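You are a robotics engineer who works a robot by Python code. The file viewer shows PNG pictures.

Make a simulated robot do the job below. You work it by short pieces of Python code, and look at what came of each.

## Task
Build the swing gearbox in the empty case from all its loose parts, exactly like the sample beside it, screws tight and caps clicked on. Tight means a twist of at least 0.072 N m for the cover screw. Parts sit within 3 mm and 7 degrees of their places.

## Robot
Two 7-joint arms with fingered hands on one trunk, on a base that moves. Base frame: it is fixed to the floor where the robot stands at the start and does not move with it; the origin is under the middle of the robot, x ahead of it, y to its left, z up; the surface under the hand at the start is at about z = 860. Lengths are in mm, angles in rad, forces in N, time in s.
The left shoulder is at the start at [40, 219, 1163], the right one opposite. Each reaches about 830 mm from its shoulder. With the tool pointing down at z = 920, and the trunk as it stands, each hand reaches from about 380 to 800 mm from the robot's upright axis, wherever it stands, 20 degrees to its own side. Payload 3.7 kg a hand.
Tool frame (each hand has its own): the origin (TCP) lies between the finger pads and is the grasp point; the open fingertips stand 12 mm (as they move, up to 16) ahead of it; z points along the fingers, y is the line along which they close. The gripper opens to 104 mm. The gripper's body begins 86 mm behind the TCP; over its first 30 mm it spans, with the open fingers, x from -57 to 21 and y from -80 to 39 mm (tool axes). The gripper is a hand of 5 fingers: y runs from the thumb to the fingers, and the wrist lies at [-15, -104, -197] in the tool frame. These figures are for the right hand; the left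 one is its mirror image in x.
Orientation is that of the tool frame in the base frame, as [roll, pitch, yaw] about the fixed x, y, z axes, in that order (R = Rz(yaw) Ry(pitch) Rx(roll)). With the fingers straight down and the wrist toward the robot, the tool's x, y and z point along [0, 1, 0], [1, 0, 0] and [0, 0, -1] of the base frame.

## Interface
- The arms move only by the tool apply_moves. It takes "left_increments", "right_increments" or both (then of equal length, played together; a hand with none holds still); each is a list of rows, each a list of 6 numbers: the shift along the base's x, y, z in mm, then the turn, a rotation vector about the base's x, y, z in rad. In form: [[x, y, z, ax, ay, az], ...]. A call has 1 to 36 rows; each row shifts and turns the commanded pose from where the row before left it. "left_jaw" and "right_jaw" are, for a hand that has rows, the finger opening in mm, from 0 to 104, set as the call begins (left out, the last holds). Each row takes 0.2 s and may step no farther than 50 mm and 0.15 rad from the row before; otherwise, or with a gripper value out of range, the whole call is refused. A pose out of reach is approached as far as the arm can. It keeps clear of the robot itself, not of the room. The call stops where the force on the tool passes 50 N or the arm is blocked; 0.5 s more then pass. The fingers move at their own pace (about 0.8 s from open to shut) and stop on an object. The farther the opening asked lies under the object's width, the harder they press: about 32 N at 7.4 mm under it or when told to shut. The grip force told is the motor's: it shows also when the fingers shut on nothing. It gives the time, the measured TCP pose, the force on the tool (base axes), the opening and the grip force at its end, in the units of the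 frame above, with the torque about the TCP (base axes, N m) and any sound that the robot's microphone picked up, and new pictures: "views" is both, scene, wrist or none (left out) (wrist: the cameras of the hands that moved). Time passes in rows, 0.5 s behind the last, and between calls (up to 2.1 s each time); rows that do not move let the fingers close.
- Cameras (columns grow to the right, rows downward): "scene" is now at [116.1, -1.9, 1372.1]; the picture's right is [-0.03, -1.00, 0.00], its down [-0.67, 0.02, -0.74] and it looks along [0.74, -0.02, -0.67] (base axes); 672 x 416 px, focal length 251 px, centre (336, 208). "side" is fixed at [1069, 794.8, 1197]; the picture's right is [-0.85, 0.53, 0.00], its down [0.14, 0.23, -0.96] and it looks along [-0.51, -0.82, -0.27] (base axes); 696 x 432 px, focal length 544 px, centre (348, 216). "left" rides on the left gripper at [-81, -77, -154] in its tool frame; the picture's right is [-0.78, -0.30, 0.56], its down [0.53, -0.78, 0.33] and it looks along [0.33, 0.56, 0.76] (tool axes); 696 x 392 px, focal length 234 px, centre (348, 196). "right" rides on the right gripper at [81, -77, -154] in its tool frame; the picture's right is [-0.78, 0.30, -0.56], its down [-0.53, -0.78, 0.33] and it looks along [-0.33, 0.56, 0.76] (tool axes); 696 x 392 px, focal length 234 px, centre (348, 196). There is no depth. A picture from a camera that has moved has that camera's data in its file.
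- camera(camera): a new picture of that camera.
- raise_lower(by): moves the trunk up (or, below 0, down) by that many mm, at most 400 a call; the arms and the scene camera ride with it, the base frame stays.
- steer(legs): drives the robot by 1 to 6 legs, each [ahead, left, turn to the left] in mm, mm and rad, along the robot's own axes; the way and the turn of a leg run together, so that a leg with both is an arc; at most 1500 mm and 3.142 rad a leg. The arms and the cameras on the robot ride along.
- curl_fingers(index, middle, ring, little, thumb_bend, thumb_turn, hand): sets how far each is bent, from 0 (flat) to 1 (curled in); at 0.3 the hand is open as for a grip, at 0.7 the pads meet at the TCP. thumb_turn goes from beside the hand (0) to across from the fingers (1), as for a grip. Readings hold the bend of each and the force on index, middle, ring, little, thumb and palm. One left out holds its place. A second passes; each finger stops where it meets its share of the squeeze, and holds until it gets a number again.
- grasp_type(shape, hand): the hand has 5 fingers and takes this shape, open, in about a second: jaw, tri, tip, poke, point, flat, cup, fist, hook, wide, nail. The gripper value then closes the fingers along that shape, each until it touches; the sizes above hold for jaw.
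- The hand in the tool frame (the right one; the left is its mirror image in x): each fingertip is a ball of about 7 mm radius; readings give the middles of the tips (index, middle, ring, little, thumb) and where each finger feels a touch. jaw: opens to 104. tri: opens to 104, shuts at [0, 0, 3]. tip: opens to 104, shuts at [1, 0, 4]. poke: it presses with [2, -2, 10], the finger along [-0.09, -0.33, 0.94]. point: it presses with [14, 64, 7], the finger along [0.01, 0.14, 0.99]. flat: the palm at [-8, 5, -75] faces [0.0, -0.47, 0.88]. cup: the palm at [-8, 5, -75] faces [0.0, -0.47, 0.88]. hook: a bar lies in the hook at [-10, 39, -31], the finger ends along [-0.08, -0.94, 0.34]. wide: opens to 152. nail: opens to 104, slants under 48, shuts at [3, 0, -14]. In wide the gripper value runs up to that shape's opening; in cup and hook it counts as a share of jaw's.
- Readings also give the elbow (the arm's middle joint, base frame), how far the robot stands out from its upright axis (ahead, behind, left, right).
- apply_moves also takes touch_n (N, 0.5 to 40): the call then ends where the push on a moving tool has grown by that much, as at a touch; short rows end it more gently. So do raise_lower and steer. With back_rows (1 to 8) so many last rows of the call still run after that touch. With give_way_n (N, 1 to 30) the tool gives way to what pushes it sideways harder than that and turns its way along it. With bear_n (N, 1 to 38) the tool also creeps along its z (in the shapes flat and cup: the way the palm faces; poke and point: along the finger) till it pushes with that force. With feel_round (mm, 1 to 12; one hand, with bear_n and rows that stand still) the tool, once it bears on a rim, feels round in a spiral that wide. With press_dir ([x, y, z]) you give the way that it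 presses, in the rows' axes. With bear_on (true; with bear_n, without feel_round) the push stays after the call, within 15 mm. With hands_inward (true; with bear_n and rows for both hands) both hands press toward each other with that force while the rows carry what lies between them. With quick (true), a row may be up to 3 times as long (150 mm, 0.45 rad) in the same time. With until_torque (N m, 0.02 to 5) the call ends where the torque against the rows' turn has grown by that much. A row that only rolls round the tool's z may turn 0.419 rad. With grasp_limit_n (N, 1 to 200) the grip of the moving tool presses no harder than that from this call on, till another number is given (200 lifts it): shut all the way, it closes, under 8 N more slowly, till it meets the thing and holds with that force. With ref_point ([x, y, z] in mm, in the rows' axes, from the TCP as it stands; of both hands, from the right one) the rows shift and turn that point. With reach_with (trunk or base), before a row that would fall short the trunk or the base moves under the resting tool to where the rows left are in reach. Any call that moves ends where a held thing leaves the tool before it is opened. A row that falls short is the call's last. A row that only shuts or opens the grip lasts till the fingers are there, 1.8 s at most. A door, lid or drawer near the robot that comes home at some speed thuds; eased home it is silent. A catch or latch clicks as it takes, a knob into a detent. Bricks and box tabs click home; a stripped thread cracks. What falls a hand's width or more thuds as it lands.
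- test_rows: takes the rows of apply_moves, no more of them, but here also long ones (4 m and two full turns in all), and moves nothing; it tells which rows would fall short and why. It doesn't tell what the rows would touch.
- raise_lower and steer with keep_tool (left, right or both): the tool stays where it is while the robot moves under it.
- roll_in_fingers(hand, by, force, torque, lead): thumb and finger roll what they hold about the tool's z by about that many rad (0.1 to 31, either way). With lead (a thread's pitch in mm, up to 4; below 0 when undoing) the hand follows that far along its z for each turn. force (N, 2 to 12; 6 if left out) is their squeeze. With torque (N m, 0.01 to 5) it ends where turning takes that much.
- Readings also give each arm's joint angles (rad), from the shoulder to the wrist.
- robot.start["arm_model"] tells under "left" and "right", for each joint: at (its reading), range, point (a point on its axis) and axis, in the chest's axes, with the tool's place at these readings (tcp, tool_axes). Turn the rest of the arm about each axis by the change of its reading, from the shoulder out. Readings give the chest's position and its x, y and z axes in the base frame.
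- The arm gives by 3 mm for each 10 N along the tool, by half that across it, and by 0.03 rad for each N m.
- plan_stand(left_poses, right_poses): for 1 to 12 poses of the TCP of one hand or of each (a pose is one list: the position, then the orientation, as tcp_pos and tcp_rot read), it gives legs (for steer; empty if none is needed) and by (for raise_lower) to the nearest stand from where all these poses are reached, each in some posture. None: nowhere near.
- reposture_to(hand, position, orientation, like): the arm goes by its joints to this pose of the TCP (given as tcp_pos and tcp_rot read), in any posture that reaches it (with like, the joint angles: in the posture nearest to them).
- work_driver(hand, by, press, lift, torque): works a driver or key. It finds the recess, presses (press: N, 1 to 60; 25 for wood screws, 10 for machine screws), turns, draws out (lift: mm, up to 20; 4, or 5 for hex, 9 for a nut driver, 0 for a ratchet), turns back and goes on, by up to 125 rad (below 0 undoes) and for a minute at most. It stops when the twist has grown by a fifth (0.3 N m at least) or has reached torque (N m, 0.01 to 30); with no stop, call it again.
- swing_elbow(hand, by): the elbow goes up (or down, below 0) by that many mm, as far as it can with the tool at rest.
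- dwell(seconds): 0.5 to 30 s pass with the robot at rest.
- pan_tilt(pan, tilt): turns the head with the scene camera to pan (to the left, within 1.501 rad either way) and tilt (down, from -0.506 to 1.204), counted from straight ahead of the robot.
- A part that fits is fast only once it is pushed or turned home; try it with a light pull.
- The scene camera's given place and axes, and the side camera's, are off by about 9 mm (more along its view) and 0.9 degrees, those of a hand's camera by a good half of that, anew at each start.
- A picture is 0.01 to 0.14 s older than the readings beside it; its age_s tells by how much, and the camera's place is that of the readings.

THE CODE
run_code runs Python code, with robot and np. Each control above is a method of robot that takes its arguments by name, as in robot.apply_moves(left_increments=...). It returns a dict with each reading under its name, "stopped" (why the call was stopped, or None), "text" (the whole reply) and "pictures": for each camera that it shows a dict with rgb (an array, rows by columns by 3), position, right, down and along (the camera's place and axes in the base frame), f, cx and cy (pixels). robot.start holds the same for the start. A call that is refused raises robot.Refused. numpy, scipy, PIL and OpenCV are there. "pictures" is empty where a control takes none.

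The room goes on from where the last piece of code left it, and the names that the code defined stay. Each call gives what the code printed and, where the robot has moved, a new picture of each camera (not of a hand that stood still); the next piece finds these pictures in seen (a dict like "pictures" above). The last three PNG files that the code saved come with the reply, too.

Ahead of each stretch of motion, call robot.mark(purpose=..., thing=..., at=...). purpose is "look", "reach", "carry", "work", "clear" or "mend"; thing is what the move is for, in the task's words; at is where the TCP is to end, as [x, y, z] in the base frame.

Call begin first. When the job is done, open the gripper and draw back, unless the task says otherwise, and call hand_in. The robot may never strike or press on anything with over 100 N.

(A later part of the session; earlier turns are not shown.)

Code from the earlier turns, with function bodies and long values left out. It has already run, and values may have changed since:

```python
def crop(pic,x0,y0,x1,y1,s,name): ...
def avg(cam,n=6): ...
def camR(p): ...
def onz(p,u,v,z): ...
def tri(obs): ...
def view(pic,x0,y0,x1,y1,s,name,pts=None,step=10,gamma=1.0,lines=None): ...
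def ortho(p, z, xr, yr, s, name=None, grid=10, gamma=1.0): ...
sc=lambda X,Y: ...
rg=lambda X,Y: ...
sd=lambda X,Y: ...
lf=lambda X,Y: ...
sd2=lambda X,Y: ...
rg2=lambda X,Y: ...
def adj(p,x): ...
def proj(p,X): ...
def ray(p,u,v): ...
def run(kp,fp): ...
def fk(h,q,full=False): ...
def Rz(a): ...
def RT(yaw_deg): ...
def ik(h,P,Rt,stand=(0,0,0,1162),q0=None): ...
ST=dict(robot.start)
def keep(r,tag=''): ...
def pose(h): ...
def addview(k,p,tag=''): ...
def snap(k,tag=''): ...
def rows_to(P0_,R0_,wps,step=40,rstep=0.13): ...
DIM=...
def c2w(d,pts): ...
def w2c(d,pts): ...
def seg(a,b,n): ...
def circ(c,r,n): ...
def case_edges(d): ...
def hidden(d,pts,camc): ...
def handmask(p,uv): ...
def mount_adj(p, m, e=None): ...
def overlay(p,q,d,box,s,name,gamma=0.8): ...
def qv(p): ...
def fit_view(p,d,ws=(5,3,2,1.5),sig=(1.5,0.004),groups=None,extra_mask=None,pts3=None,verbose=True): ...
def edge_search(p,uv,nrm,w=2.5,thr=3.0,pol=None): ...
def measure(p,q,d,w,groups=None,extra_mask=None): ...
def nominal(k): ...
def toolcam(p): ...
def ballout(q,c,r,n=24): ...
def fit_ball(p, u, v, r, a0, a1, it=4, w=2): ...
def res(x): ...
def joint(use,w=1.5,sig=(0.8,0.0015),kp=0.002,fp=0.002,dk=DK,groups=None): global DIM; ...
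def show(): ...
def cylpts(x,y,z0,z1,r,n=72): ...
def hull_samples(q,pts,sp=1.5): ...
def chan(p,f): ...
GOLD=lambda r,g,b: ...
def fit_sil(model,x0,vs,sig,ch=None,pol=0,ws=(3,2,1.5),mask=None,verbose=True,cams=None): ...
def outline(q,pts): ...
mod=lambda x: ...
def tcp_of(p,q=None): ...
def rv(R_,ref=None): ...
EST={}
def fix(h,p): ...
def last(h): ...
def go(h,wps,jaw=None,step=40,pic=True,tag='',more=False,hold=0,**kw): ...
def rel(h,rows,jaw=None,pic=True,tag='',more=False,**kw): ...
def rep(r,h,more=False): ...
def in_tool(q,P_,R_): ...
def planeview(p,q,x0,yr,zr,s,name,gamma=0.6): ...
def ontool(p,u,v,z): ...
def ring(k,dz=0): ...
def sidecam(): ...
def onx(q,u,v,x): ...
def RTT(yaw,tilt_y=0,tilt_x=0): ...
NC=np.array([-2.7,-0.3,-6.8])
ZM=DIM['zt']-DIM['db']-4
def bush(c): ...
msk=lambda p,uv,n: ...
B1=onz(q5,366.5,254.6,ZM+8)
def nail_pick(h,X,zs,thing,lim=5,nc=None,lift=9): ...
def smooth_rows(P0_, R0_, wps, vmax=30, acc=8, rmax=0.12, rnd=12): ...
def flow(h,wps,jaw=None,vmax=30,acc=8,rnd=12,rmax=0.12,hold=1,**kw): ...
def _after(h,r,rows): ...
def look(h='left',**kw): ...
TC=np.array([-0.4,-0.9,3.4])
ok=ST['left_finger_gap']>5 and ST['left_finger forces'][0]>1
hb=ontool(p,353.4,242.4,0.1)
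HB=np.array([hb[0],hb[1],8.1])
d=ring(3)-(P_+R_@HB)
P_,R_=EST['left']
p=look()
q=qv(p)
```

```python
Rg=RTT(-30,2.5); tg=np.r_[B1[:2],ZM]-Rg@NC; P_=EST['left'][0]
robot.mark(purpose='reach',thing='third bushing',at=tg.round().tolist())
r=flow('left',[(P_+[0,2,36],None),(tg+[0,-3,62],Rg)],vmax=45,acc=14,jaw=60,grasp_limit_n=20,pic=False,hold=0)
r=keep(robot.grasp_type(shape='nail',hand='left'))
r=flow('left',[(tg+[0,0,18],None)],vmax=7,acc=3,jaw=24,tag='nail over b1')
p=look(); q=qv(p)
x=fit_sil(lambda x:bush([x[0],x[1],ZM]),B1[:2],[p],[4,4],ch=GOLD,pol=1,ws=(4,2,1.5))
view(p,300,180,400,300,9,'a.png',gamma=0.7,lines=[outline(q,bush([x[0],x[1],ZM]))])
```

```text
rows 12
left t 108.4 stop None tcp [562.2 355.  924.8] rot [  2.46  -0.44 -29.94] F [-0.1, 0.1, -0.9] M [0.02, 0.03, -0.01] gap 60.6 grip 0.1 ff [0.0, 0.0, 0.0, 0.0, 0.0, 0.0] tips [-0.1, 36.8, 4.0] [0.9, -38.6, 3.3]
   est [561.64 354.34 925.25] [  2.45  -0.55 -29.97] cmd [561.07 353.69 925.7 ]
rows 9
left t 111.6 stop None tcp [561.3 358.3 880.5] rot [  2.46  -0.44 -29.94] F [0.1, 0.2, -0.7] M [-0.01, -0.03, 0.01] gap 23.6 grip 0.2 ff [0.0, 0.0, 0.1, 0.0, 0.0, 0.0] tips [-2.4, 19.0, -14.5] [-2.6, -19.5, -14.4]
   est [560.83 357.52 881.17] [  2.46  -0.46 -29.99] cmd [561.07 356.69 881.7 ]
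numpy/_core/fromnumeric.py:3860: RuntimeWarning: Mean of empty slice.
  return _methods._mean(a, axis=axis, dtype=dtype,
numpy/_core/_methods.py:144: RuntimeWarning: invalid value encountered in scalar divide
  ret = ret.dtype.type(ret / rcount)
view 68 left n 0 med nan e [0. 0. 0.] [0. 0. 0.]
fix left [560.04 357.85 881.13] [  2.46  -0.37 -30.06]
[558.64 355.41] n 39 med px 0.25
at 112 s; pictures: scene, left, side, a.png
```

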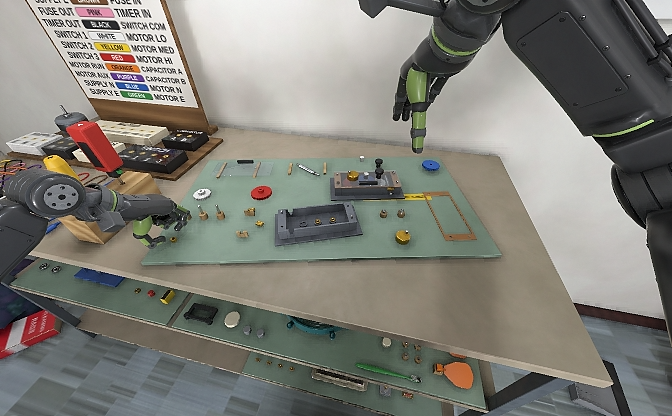

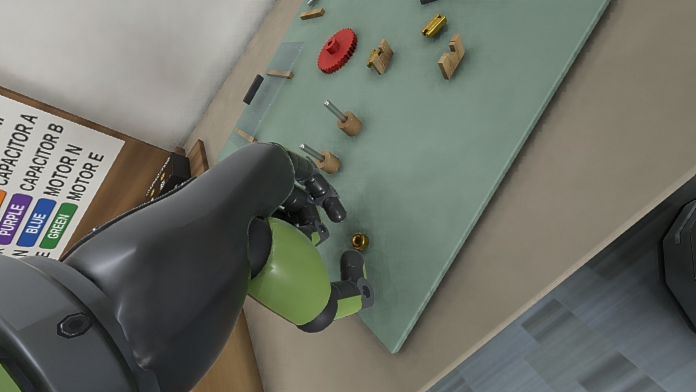

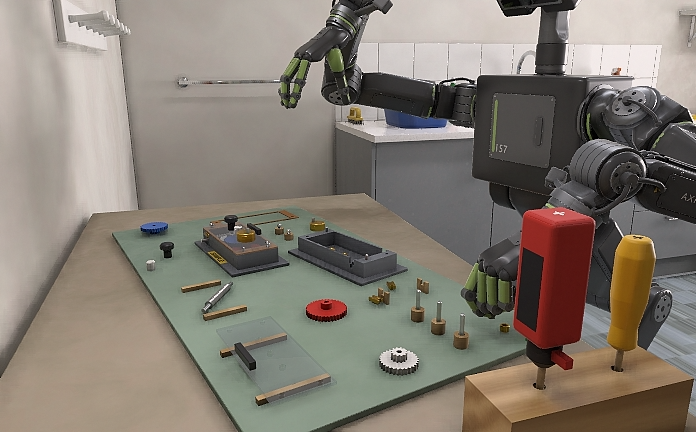

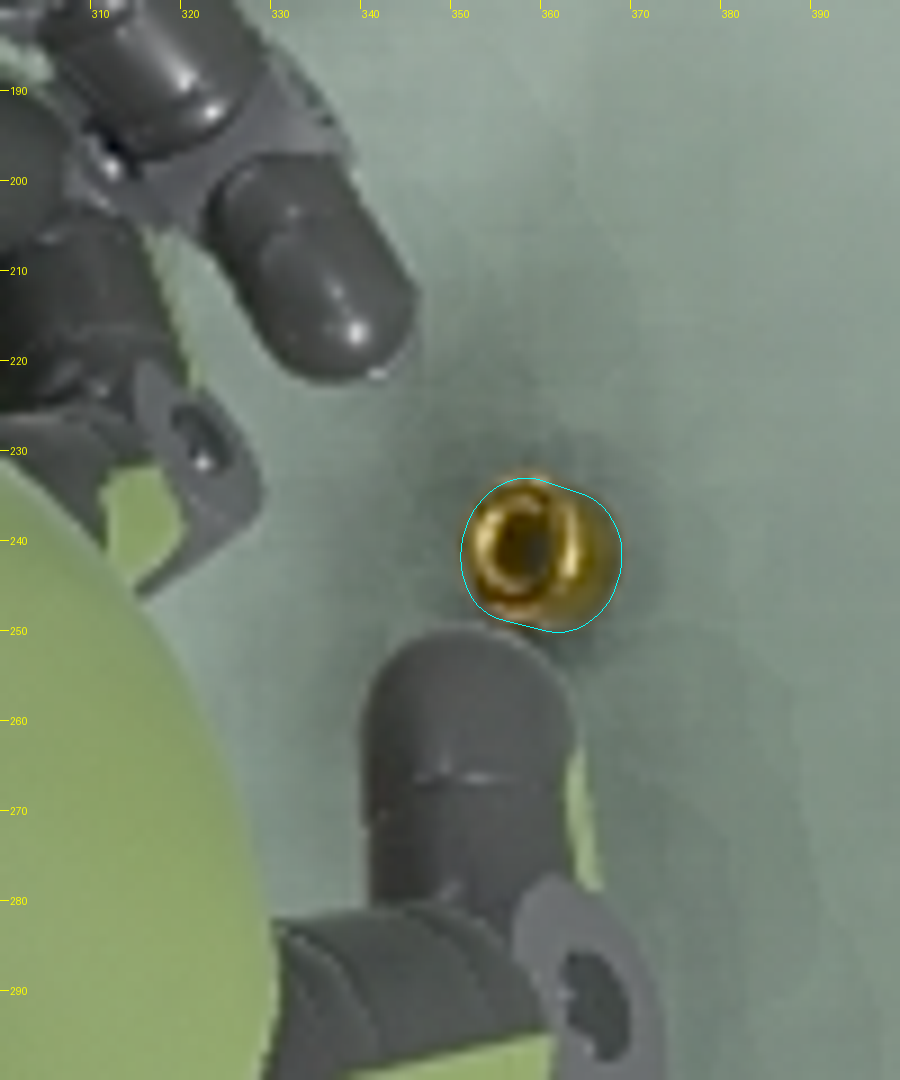

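```python
import warnings; warnings.filterwarnings('ignore')
nail_pick('left',x,ZM,'third bushing')
if ST['left_finger forces'][0]>1:
    HB=np.array([-2.0,-2.0,-6]); Rg=RTT(-84,2.5); tg=ring(2,3)-Rg@HB; P_=EST['left'][0]
    robot.mark(purpose='carry',thing='third bushing',at=tg.round().tolist())
    r=flow('left',[([P_[0]-2,P_[1]-3,915],None),(tg+[0,0,38],Rg),(tg+[0,0,7],None)],vmax=28,acc=6,tag='over ring2 b1')
    p=look(); P_,R_=EST['left']; q=qv(p); b0=P_+R_@HB
    x=fit_sil(lambda x:bush([x[0],x[1],b0[2]]),b0[:2],[p],[3,3],ch=GOLD,pol=1,mask=lambda p,uv,n:msk(p,uv,n)|(uv[:,0]>350),ws=(2,1.5)); b1=np.r_[x,b0[2]]; print(b0,b1,ring(2,3)-b1)
    view(p,320,205,400,285,11,'c.png',gamma=0.6,lines=[proj(q,circ(ring(2),DIM['ro'],40)[0]),outline(q,bush(b1)),proj(q,circ(ring(2,3),5.3,40)[0])])
```

```text
d [  0.33   0.01 -17.44]
left t 113.9 stop stopped in row 6 (left hand): the force on the tool changed by as much as was asked; the commanded pose now lies on the row's line, as far along as the tool got tcp [560.6 358.1 862.3] rot [  2.46  -0.44 -29.94] F [-0.1, -0.1, 1.8] M [-0.02, -0.04, 0.05] gap 24.4 grip 0.0 ff [1.9, 0.0, 0.0, 0.0, 0.0, 0.1] tips [-2.4, 19.0, -14.5] [-2.1, -19.5, -15.0]
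  extra {'left_touch': [[-6.1, 14.7, -6.2], None, None, None, None], 'stopped in row 6 (left hand)': "the force on the tool changed by as much as was asked; the commanded pose now lies on the row's line, as far along as the tool got"}
   est [559.64 357.59 862.62] [  2.39  -0.4  -29.98] cmd [560.37 357.86 859.69]
left t 116.2 stop None tcp [560.8 357.8 862.5] rot [  2.46  -0.44 -29.94] F [0.7, 0.9, 3.0] M [-0.02, -0.02, 0.04] gap 7.7 grip 4.5 ff [7.2, 0.1, 0.0, 0.0, 4.4, 0.0] tips [-3.8, 10.5, -14.2] [-2.7, -12.9, -15.3]
  extra {'left_mean force': [0.66, -0.24, 2.76], 'left_touch': [[-2.9, 8.0, -9.9], None, None, None, [-1.4, -5.9, -14.0]], 'right_mean force': [0.1, -0.02, 0.13]}
   est [559.77 357.39 862.72] [  2.39  -0.4  -29.97] cmd [559.64 357.59 862.62]
left t 117.1 stop None tcp [559.7 358.1 869.7] rot [  2.45  -0.7  -30.18] F [0.0, 0.1, -0.8] M [-0.02, -0.03, 0.01] gap 6.4 grip 3.0 ff [2.6, 0.1, 0.0, 0.0, 2.5, 0.1] tips [-2.5, 8.5, -12.9] [-3.3, -13.6, -15.7]
  extra {'left_touch': [[-1.9, 4.3, -11.9], None, None, None, [-1.6, -8.1, -13.3]]}
   est [559.44 357.12 870.83] [  2.4   -0.58 -30.07] cmd [559.77 357.39 871.72]
rows 20
left t 122.0 stop None tcp [604.6  25.3 883.8] rot [  1.9   -2.01 -83.92] F [-0.1, -0.3, 0.4] M [0.0, -0.02, 0.02] gap 6.8 grip 3.1 ff [2.5, 0.1, 0.0, 0.0, 2.4, 0.0] tips [-2.5, 8.5, -12.9] [-2.3, -14.4, -15.6]
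  extra {'left_touch': [[-2.7, 5.1, -11.8], None, None, None, [-0.6, -7.4, -12.7]]}
   est [604.67  24.5  884.14] [  1.97  -1.9  -83.91] cmd [603.79  23.25 884.01]
view 72 left n 146 med 0.17 e [-0.54 -0.53 -0.89] [-0.7  -1.4  -0.12]
fix left [605.57  24.72 883.94] [  1.99  -1.98 -83.81]
[603.51  26.39] n 11 med px 0.08
[603.1   26.48 889.84] [603.51  26.39 889.84] [-2.17 -1.38 -6.92]
at 122 s; pictures: scene, left, side, a.png, b.png, c.png
```

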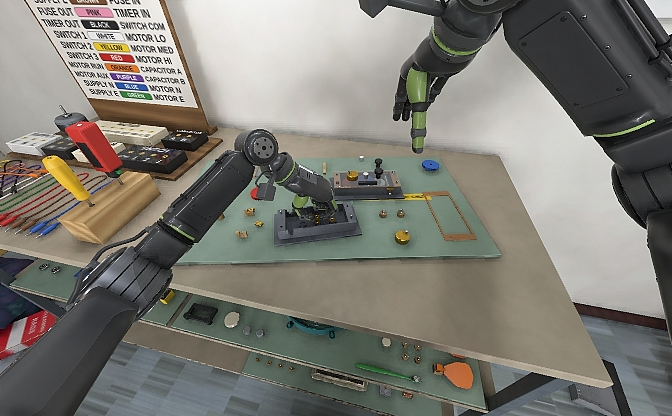

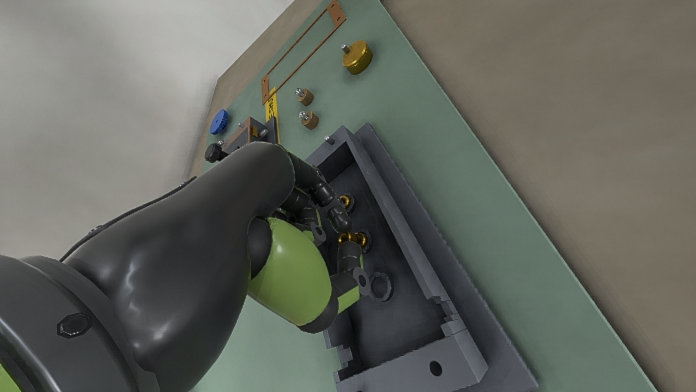

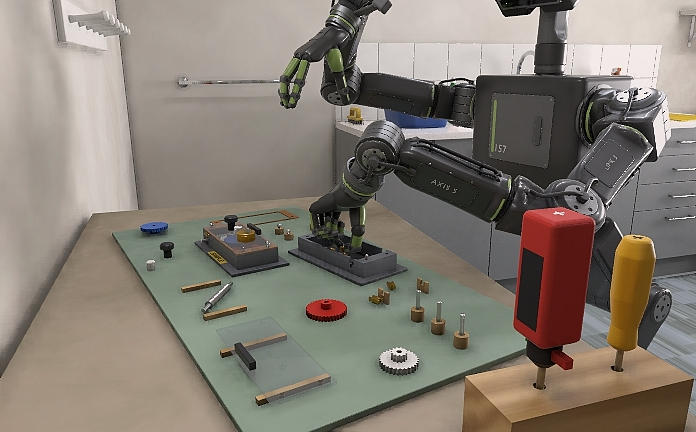

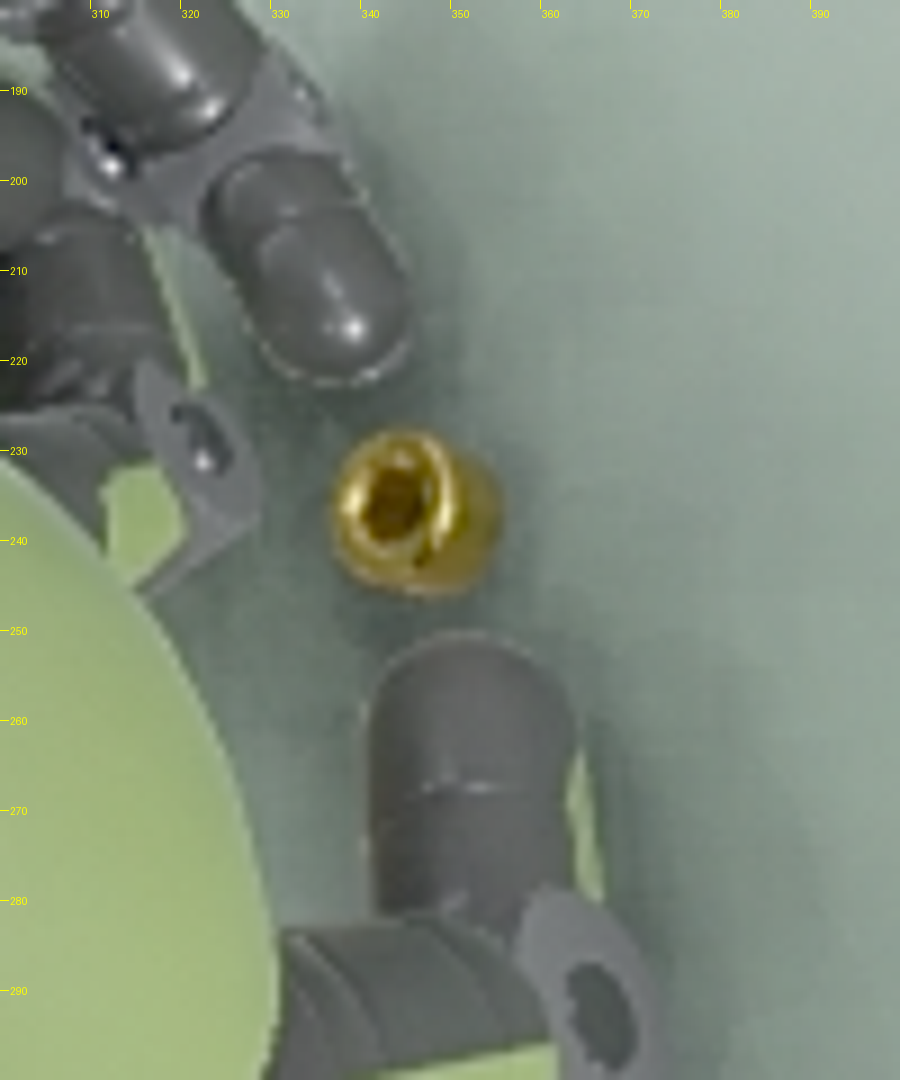

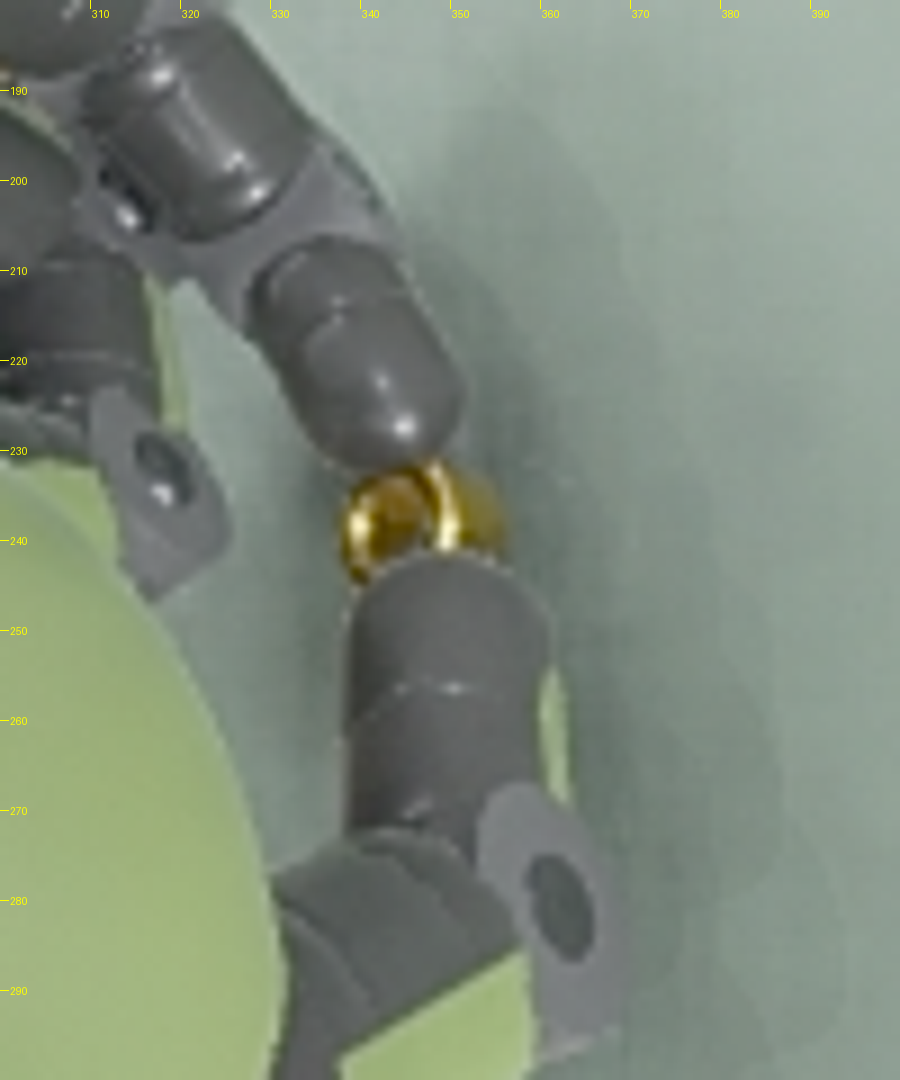

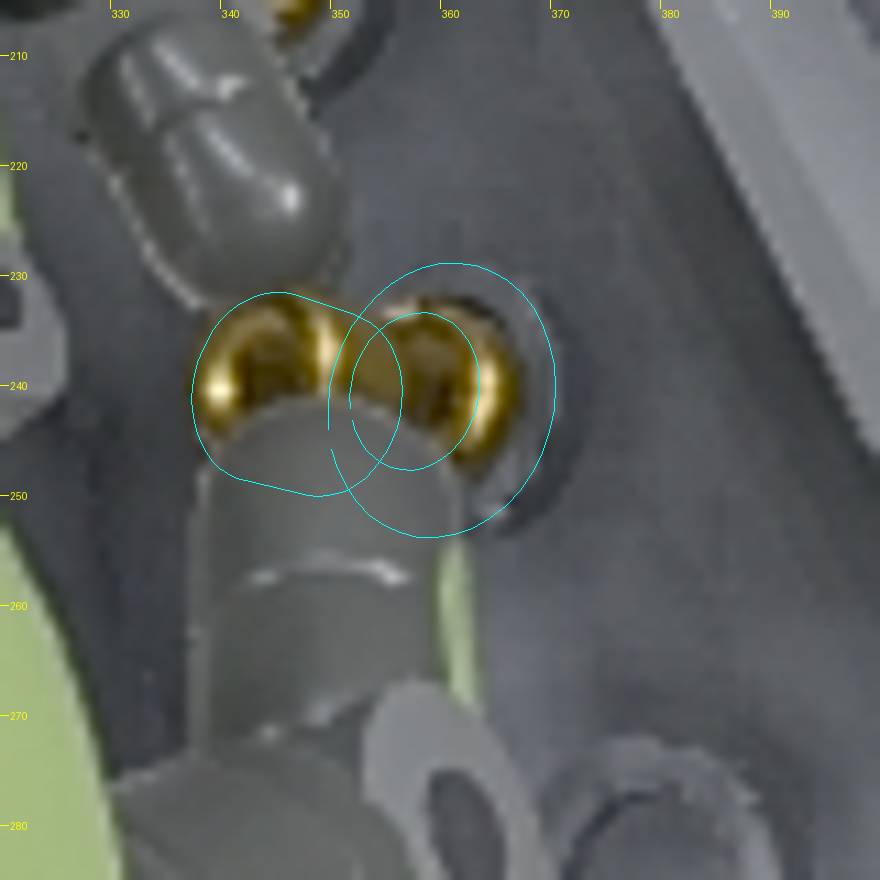

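```python
r=rel('left',[[-2.1,-0.9,-3.3]]+[[0,0,-1.2]]*6,touch_n=1.5,tag='stack b1')
p=look(); P_,R_=EST['left']; off=ring(2,3)-(P_+R_@HB); print(off)
view(p,320,205,400,285,11,'a.png',gamma=0.6,lines=[proj(qv(p),circ(ring(2),DIM['ro'],40)[0]),outline(qv(p),bush(ring(2,2.6)))])
if np.abs(off).max()<2.2:
    robot.mark(purpose='clear',thing='third bushing',at=[602,24,917])
    rows=[[0,0,0,0,0,0]]*3+smooth_rows(*EST['left'],[(P_+[0,0,14],None),(ring(2)*[1,1,0]+[0.5,-1,917],RT(-82))],vmax=16,acc=5,rnd=5)
    r=rel('left',rows,jaw=20,pic=False)
    robot.mark(purpose='reach',thing='third bushing',at=[602,24,891])
    r=keep(robot.grasp_type(shape='tip',hand='left'))
    r=rel('left',[[0,0,0]]*4+[[0,0,-2],[0,0,-4],[0,0,-4],[0,0,-3],[0,0,0]],jaw=24,grasp_limit_n=20,tag='tip over stack')
    p=look(); q=qv(p)
    view(p,320,205,400,285,11,'b.png',gamma=0.6,lines=[proj(q,circ(ring(2),DIM['ro'],40)[0]),outline(q,bush(ring(2,2.6)))])
```

```text
left t 123.9 stop stopped in row 7 (left hand): the force on the tool changed by as much as was asked; the commanded pose now lies on the row's line, as far along as the tool got tcp [603.8  22.5 876.2] rot [  1.99  -1.92 -83.91] F [0.1, -0.5, 0.8] M [-0.01, 0.0, 0.01] gap 6.8 grip 2.8 ff [2.6, 0.0, 0.0, 0.1, 2.8, 0.1] tips [-2.5, 8.5, -12.9] [-2.3, -14.4, -15.6]
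  extra {'left_touch': [[-2.5, 3.5, -13.5], None, None, None, [-1.2, -6.6, -13.5]], 'stopped in row 7 (left hand)': "the force on the tool changed by as much as was asked; the commanded pose now lies on the row's line, as far along as the tool got"}
   est [602.89  22.01 876.59] [  1.95  -1.94 -83.89] cmd [603.47  23.82 873.44]
view 73 left n 131 med 0.14 e [ 0.97  0.19 -0.4 ] [ 0.31 -1.37  0.78]
fix left [603.2   21.83 876.7 ] [  1.98  -2.01 -83.83]
[0.6  1.41 0.32]
left t 126.5 stop None tcp [602.   26.5 915.4] rot [  0.08   0.47 -82.09] F [0.5, -0.8, 0.2] M [0.04, -0.01, -0.01] gap 19.9 grip 0.2 ff [0.0, 0.0, 0.0, 0.0, 0.1, 0.0] tips [-2.2, 18.3, -12.8] [-2.7, -18.0, -15.4]
   est [601.92  25.25 916.2 ] [  0.04   0.24 -82.05] cmd [601.84  24.01 917.  ]
left t 130.6 stop None tcp [600.7  24.2 903.4] rot [  0.13   0.43 -82.09] F [0.9, 0.1, -0.8] M [0.0, -0.03, 0.03] gap 23.9 grip 0.0 ff [0.1, 0.1, 0.1, 0.0, 0.0, 0.1] tips [-0.1, 18.4, 4.8] [0.3, -20.3, 2.7]
   est [601.4   24.81 903.58] [  0.11   0.34 -82.02] cmd [601.92  25.25 903.2 ]
view 74 left n 154 med 0.17 e [ 0.68 -0.78 -0.53] [-0.38 -1.2  -0.55]
fix left [602.24  23.94 903.86] [  0.21   0.31 -81.94]
at 131 s; pictures: scene, left, side, a.png, b.png
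```

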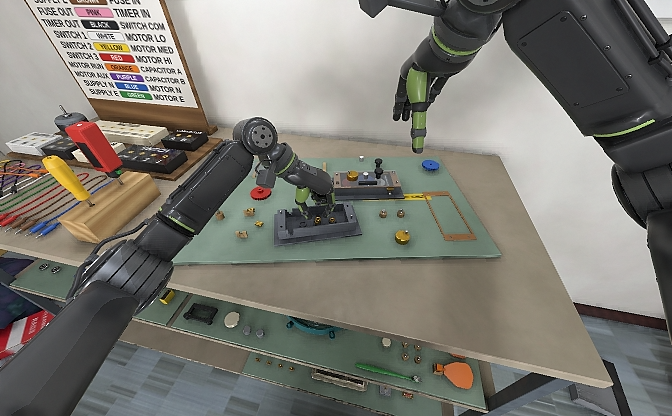

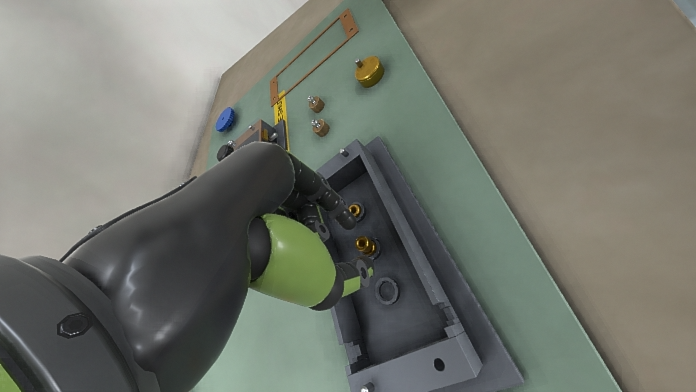

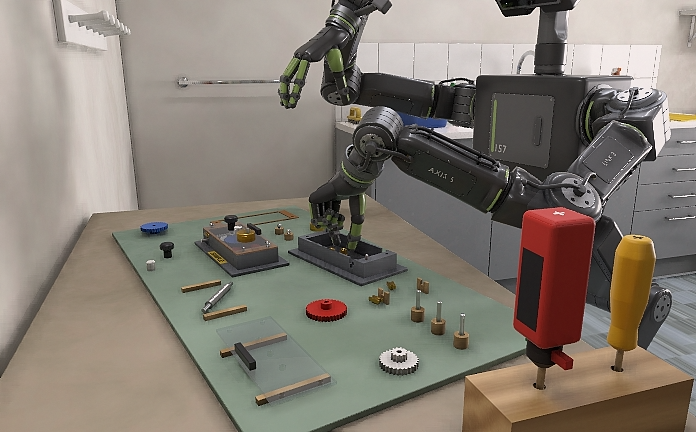

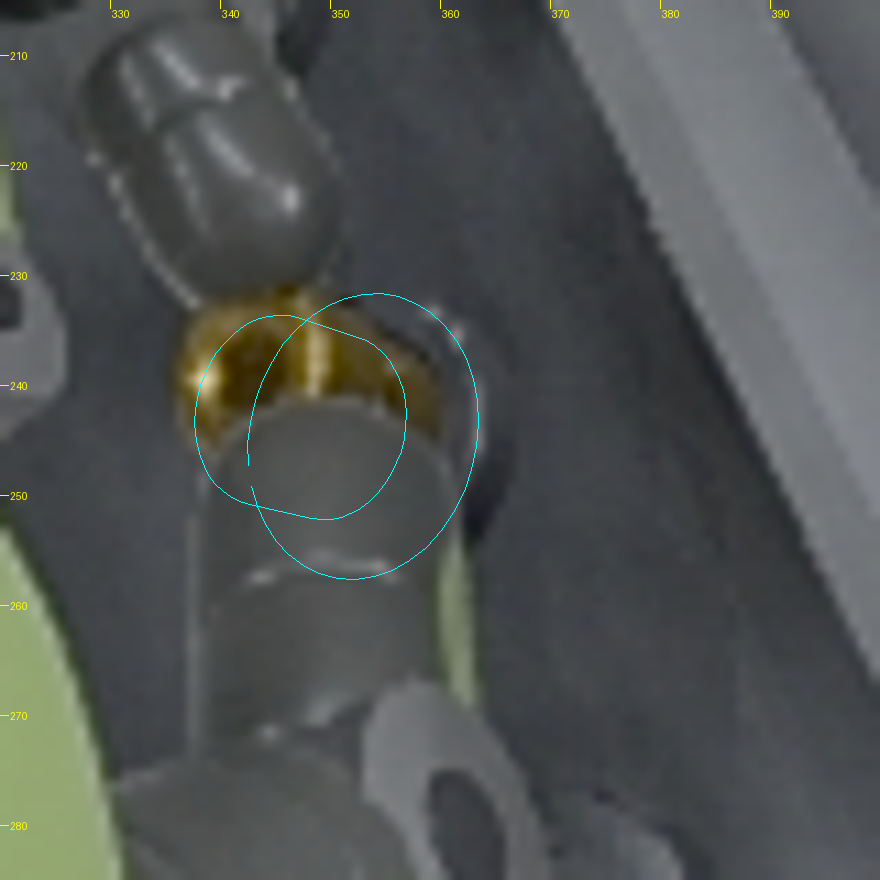

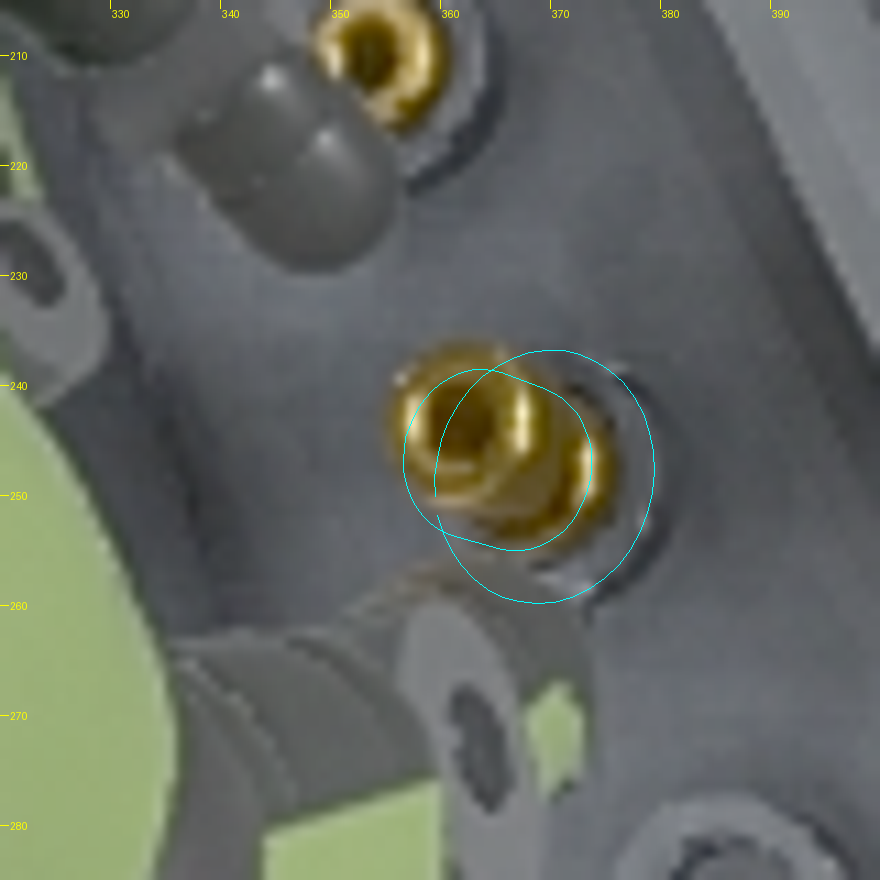

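```python
P_,R_=EST['left']; X=onz(q,361.7,243.3,891); print(X,X-ring(2))
X[1]+=1.0
tg=X+[0,0,-3.0]-R_@TC; d=tg-P_; print(d)
r=rel('left',[[d[0],d[1],-6],[0,0,d[2]+6+2.5],[0,0,-2.5],[0,0,0]],tag='at stack')
p=look(); P_,R_=EST['left']; zt_=(R_.T@(X-P_))[2]; print('top in tool',R_.T@(X-P_))
view(p,320,205,400,285,11,'a.png',gamma=0.6,pts=proj(toolcam(p),TC+[0,0,-3.1]))
r=rel('left',[[0,0,0]]*4,jaw=0,grasp_limit_n=3,tag='tip shut b1')
view(last('left'),320,205,400,285,11,'b.png',gamma=0.6)
```

```text
[601.38  22.81 891.  ] [ 0.04 -2.2  11.09]
[ -0.33  -0.98 -12.46]
left t 131.4 stop None tcp [601.   25.2 889.3] rot [  0.04   0.43 -81.81] F [-0.2, -0.2, 0.2] M [0.04, 0.0, 0.03] gap 23.9 grip 0.1 ff [0.1, 0.0, 0.0, 0.0, 0.0, 0.0] tips [-0.1, 18.4, 4.8] [0.3, -20.3, 2.7]
   est [601.44  24.16 890.62] [  0.11   0.4  -81.92] cmd [601.91  22.96 891.39]
view 75 left n 149 med 0.17 e [ 0.17 -0.93 -0.61] [-0.3  -1.93  0.45]
fix left [601.72  23.8  890.47] [  0.1    0.41 -81.97]
top in tool [-0.34 -0.07 -0.53]
left t 133.0 stop None tcp [601.   25.2 889.4] rot [  0.13   0.35 -81.92] F [0.2, -0.2, -0.9] M [-0.02, 0.02, 0.01] gap 11.1 grip 3.3 ff [2.8, 0.1, 0.0, 0.1, 3.0, 0.1] tips [-1.2, 11.7, 4.3] [-0.5, -11.7, 3.1]
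  extra {'left_mean force': [-0.16, 0.24, 0.19], 'left_touch': [[-0.4, 5.8, 4.2], None, None, None, [-0.5, -5.8, 3.3]], 'right_mean force': [0.15, -0.04, 0.07]}
   est [601.37  24.48 890.32] [  0.09   0.41 -81.96] cmd [601.72  23.8  890.47]
at 133 s; pictures: scene, left, side, a.png, b.png
```

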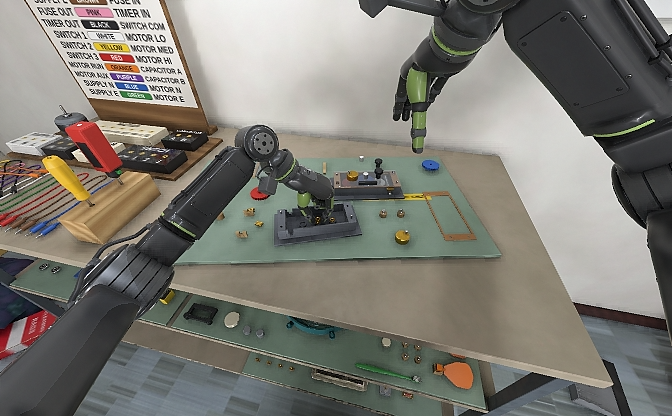

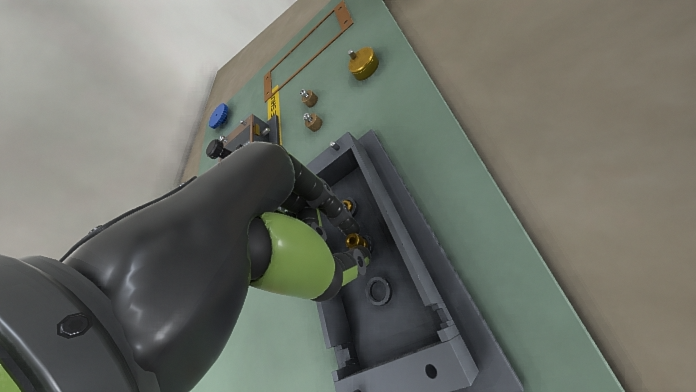

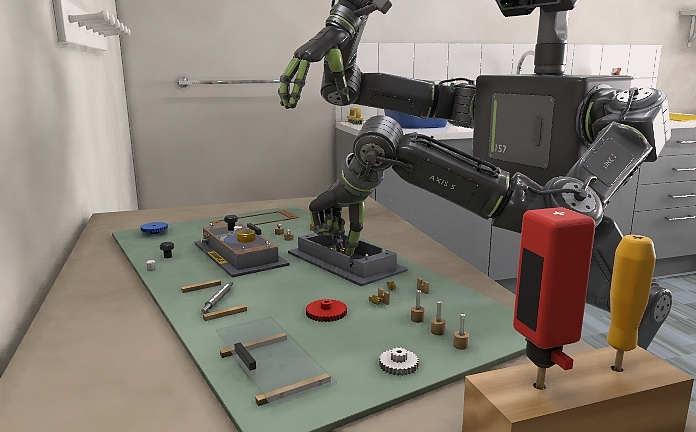

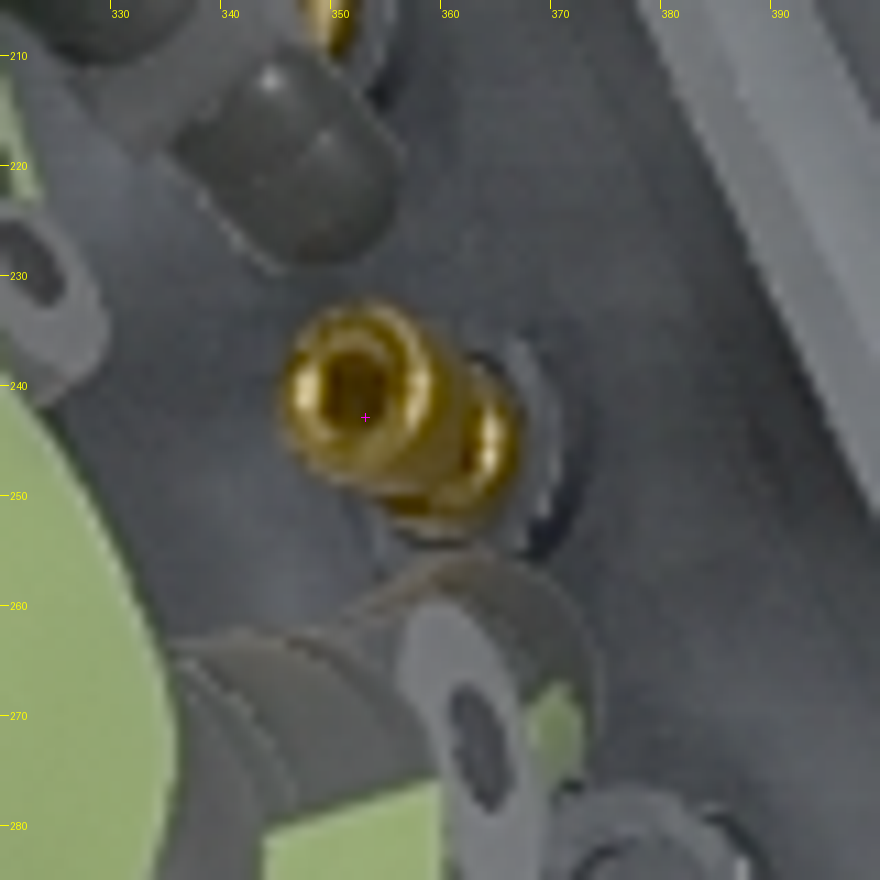

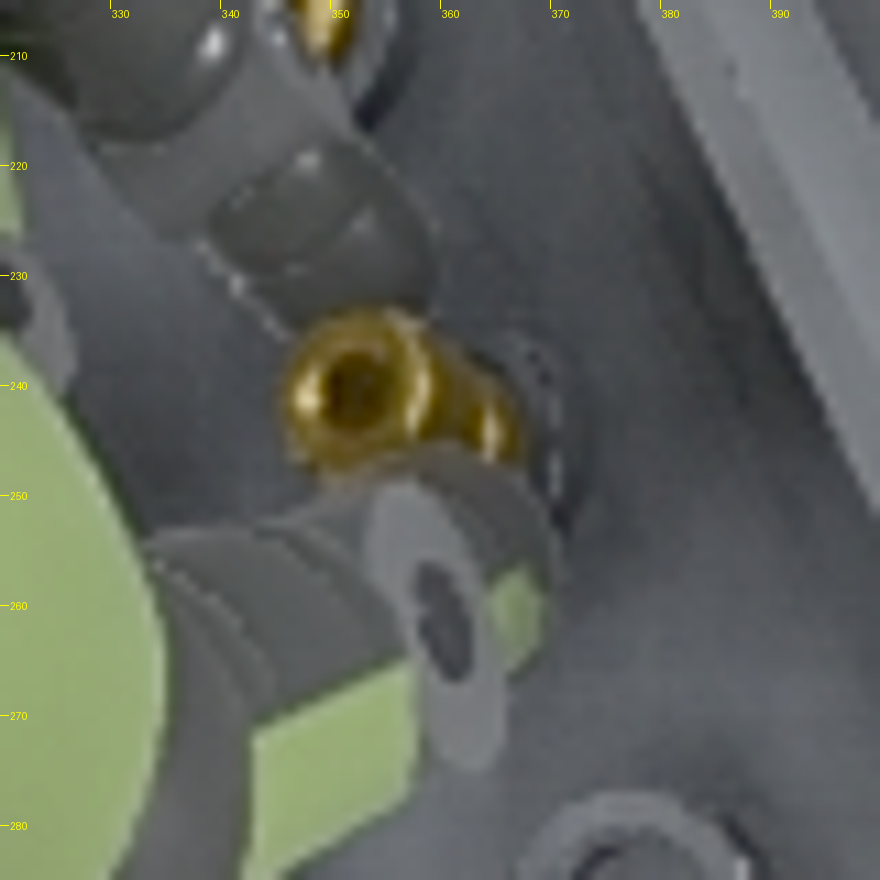

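```python
P_,R_=EST['left']; HB=np.array([-0.3,0.2,7.5]); tg=ring(1)-R_@HB
robot.mark(purpose='carry',thing='third bushing',at=tg.round().tolist())
r=flow('left',[(P_+[0,0,6.5],None),([tg[0],tg[1],P_[2]+6.5],None),(tg+[0,0,6],None)],vmax=6,acc=1.5,rnd=1.5,tag='over ring1')
p=look(); q=qv(p)
view(p,320,205,400,285,11,'b.png',gamma=0.6,lines=[proj(q,circ(ring(1),DIM['ro'],40)[0])],pts=proj(toolcam(p),HB-[0,0,8]))
```

```text
rows 12
left t 135.6 stop None tcp [597.4  60.8 892.7] rot [  0.13   0.35 -81.92] F [0.2, 0.4, -0.3] M [0.0, 0.01, 0.0] gap 11.1 grip 3.1 ff [2.8, 0.1, 0.1, 0.0, 2.7, 0.0] tips [-1.2, 11.7, 4.3] [-0.5, -11.7, 3.1]
  extra {'left_touch': [[-0.7, 5.5, 3.6], None, None, None, [0.7, -6.1, 2.5]]}
   est [596.86  60.23 893.18] [  0.12   0.42 -81.95] cmd [596.73  59.92 893.41]
view 77 left n 177 med 0.19 e [ 0.83 -0.08  0.01] [-1.58 -1.66  0.47]
fix left [597.6   59.81 893.6 ] [  0.14   0.35 -81.93]
at 136 s; pictures: scene, left, side, b.png
```

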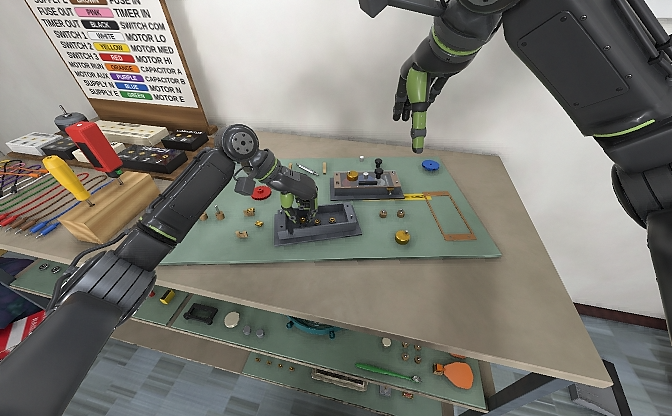

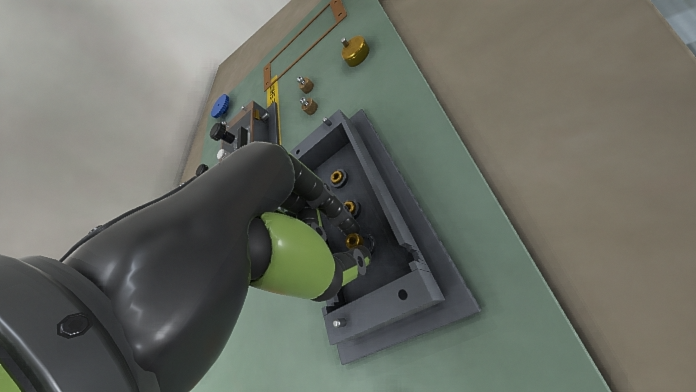

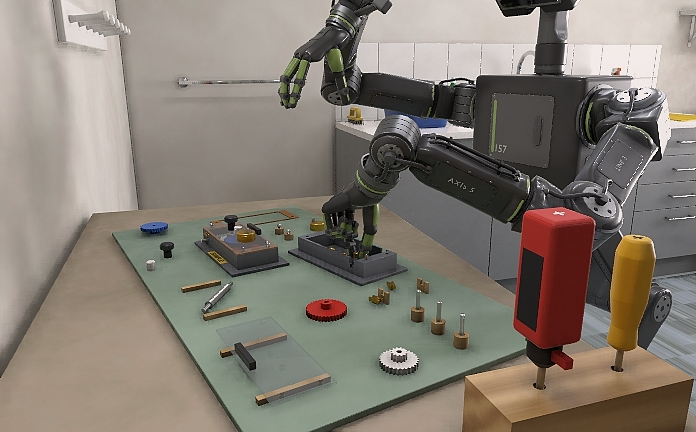

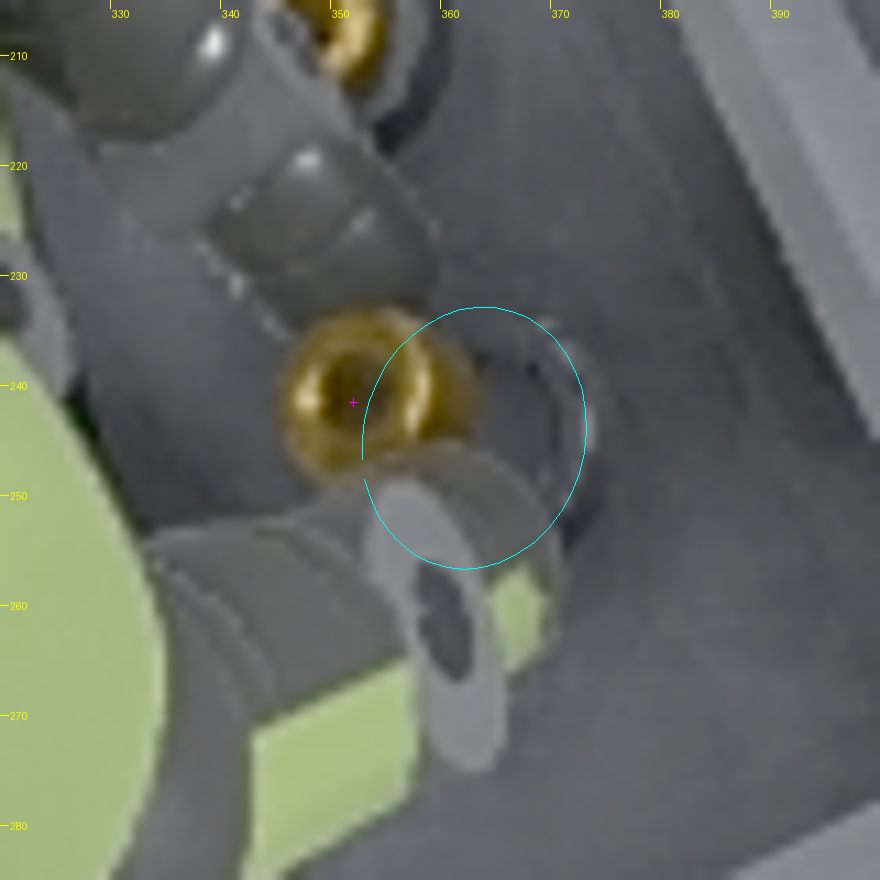

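```python
P_,R_=EST['left']; hb=ontool(p,352.2,241.0,-0.5); HB=np.array([hb[0],hb[1],7.5]); d=ring(1)-(P_+R_@HB); print(HB,d)
r=rel('left',[[d[0]*0.8,d[1],-2]]+[[0,0,-1]]*6,touch_n=1.5,tag='on ring1')
p=look(); q=qv(p); P_,R_=EST['left']; print(ring(1)-(P_+R_@HB))
view(p,320,205,400,285,11,'b.png',gamma=0.6,lines=[proj(q,circ(ring(1),DIM['ro'],40)[0]),outline(q,bush([*ring(1)[:2],(P_+R_@HB)[2]]))])
```

```text
[-0.51  0.56  7.5 ] [-0.72  0.49 -6.19]
left t 137.4 stop stopped in row 6 (left hand): the force on the tool changed by as much as was asked; the commanded pose now lies on the row's line, as far along as the tool got tcp [597.6  60.5 888.6] rot [  0.13   0.35 -81.92] F [-0.8, 0.1, 0.9] M [0.02, -0.04, -0.02] gap 11.2 grip 3.7 ff [3.2, 0.1, 0.0, 0.0, 3.7, 0.0] tips [-1.2, 11.7, 4.3] [-0.5, -11.7, 3.1]
  extra {'left_touch': [[-0.9, 6.5, 4.3], None, None, None, [0.2, -6.6, 4.2]], 'stopped in row 6 (left hand)': "the force on the tool changed by as much as was asked; the commanded pose now lies on the row's line, as far along as the tool got"}
   est [596.81  60.02 888.43] [  0.14   0.36 -81.98] cmd [597.02  60.3  885.6 ]
view 78 left n 177 med 0.15 e [ 0.66 -0.01  1.06] [-0.62 -1.02  1.86]
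fix left [596.94  59.6  889.43] [  0.16   0.3  -81.93]
[-0.06  0.71 -2.01]
at 137 s; pictures: scene, left, side, b.png
```

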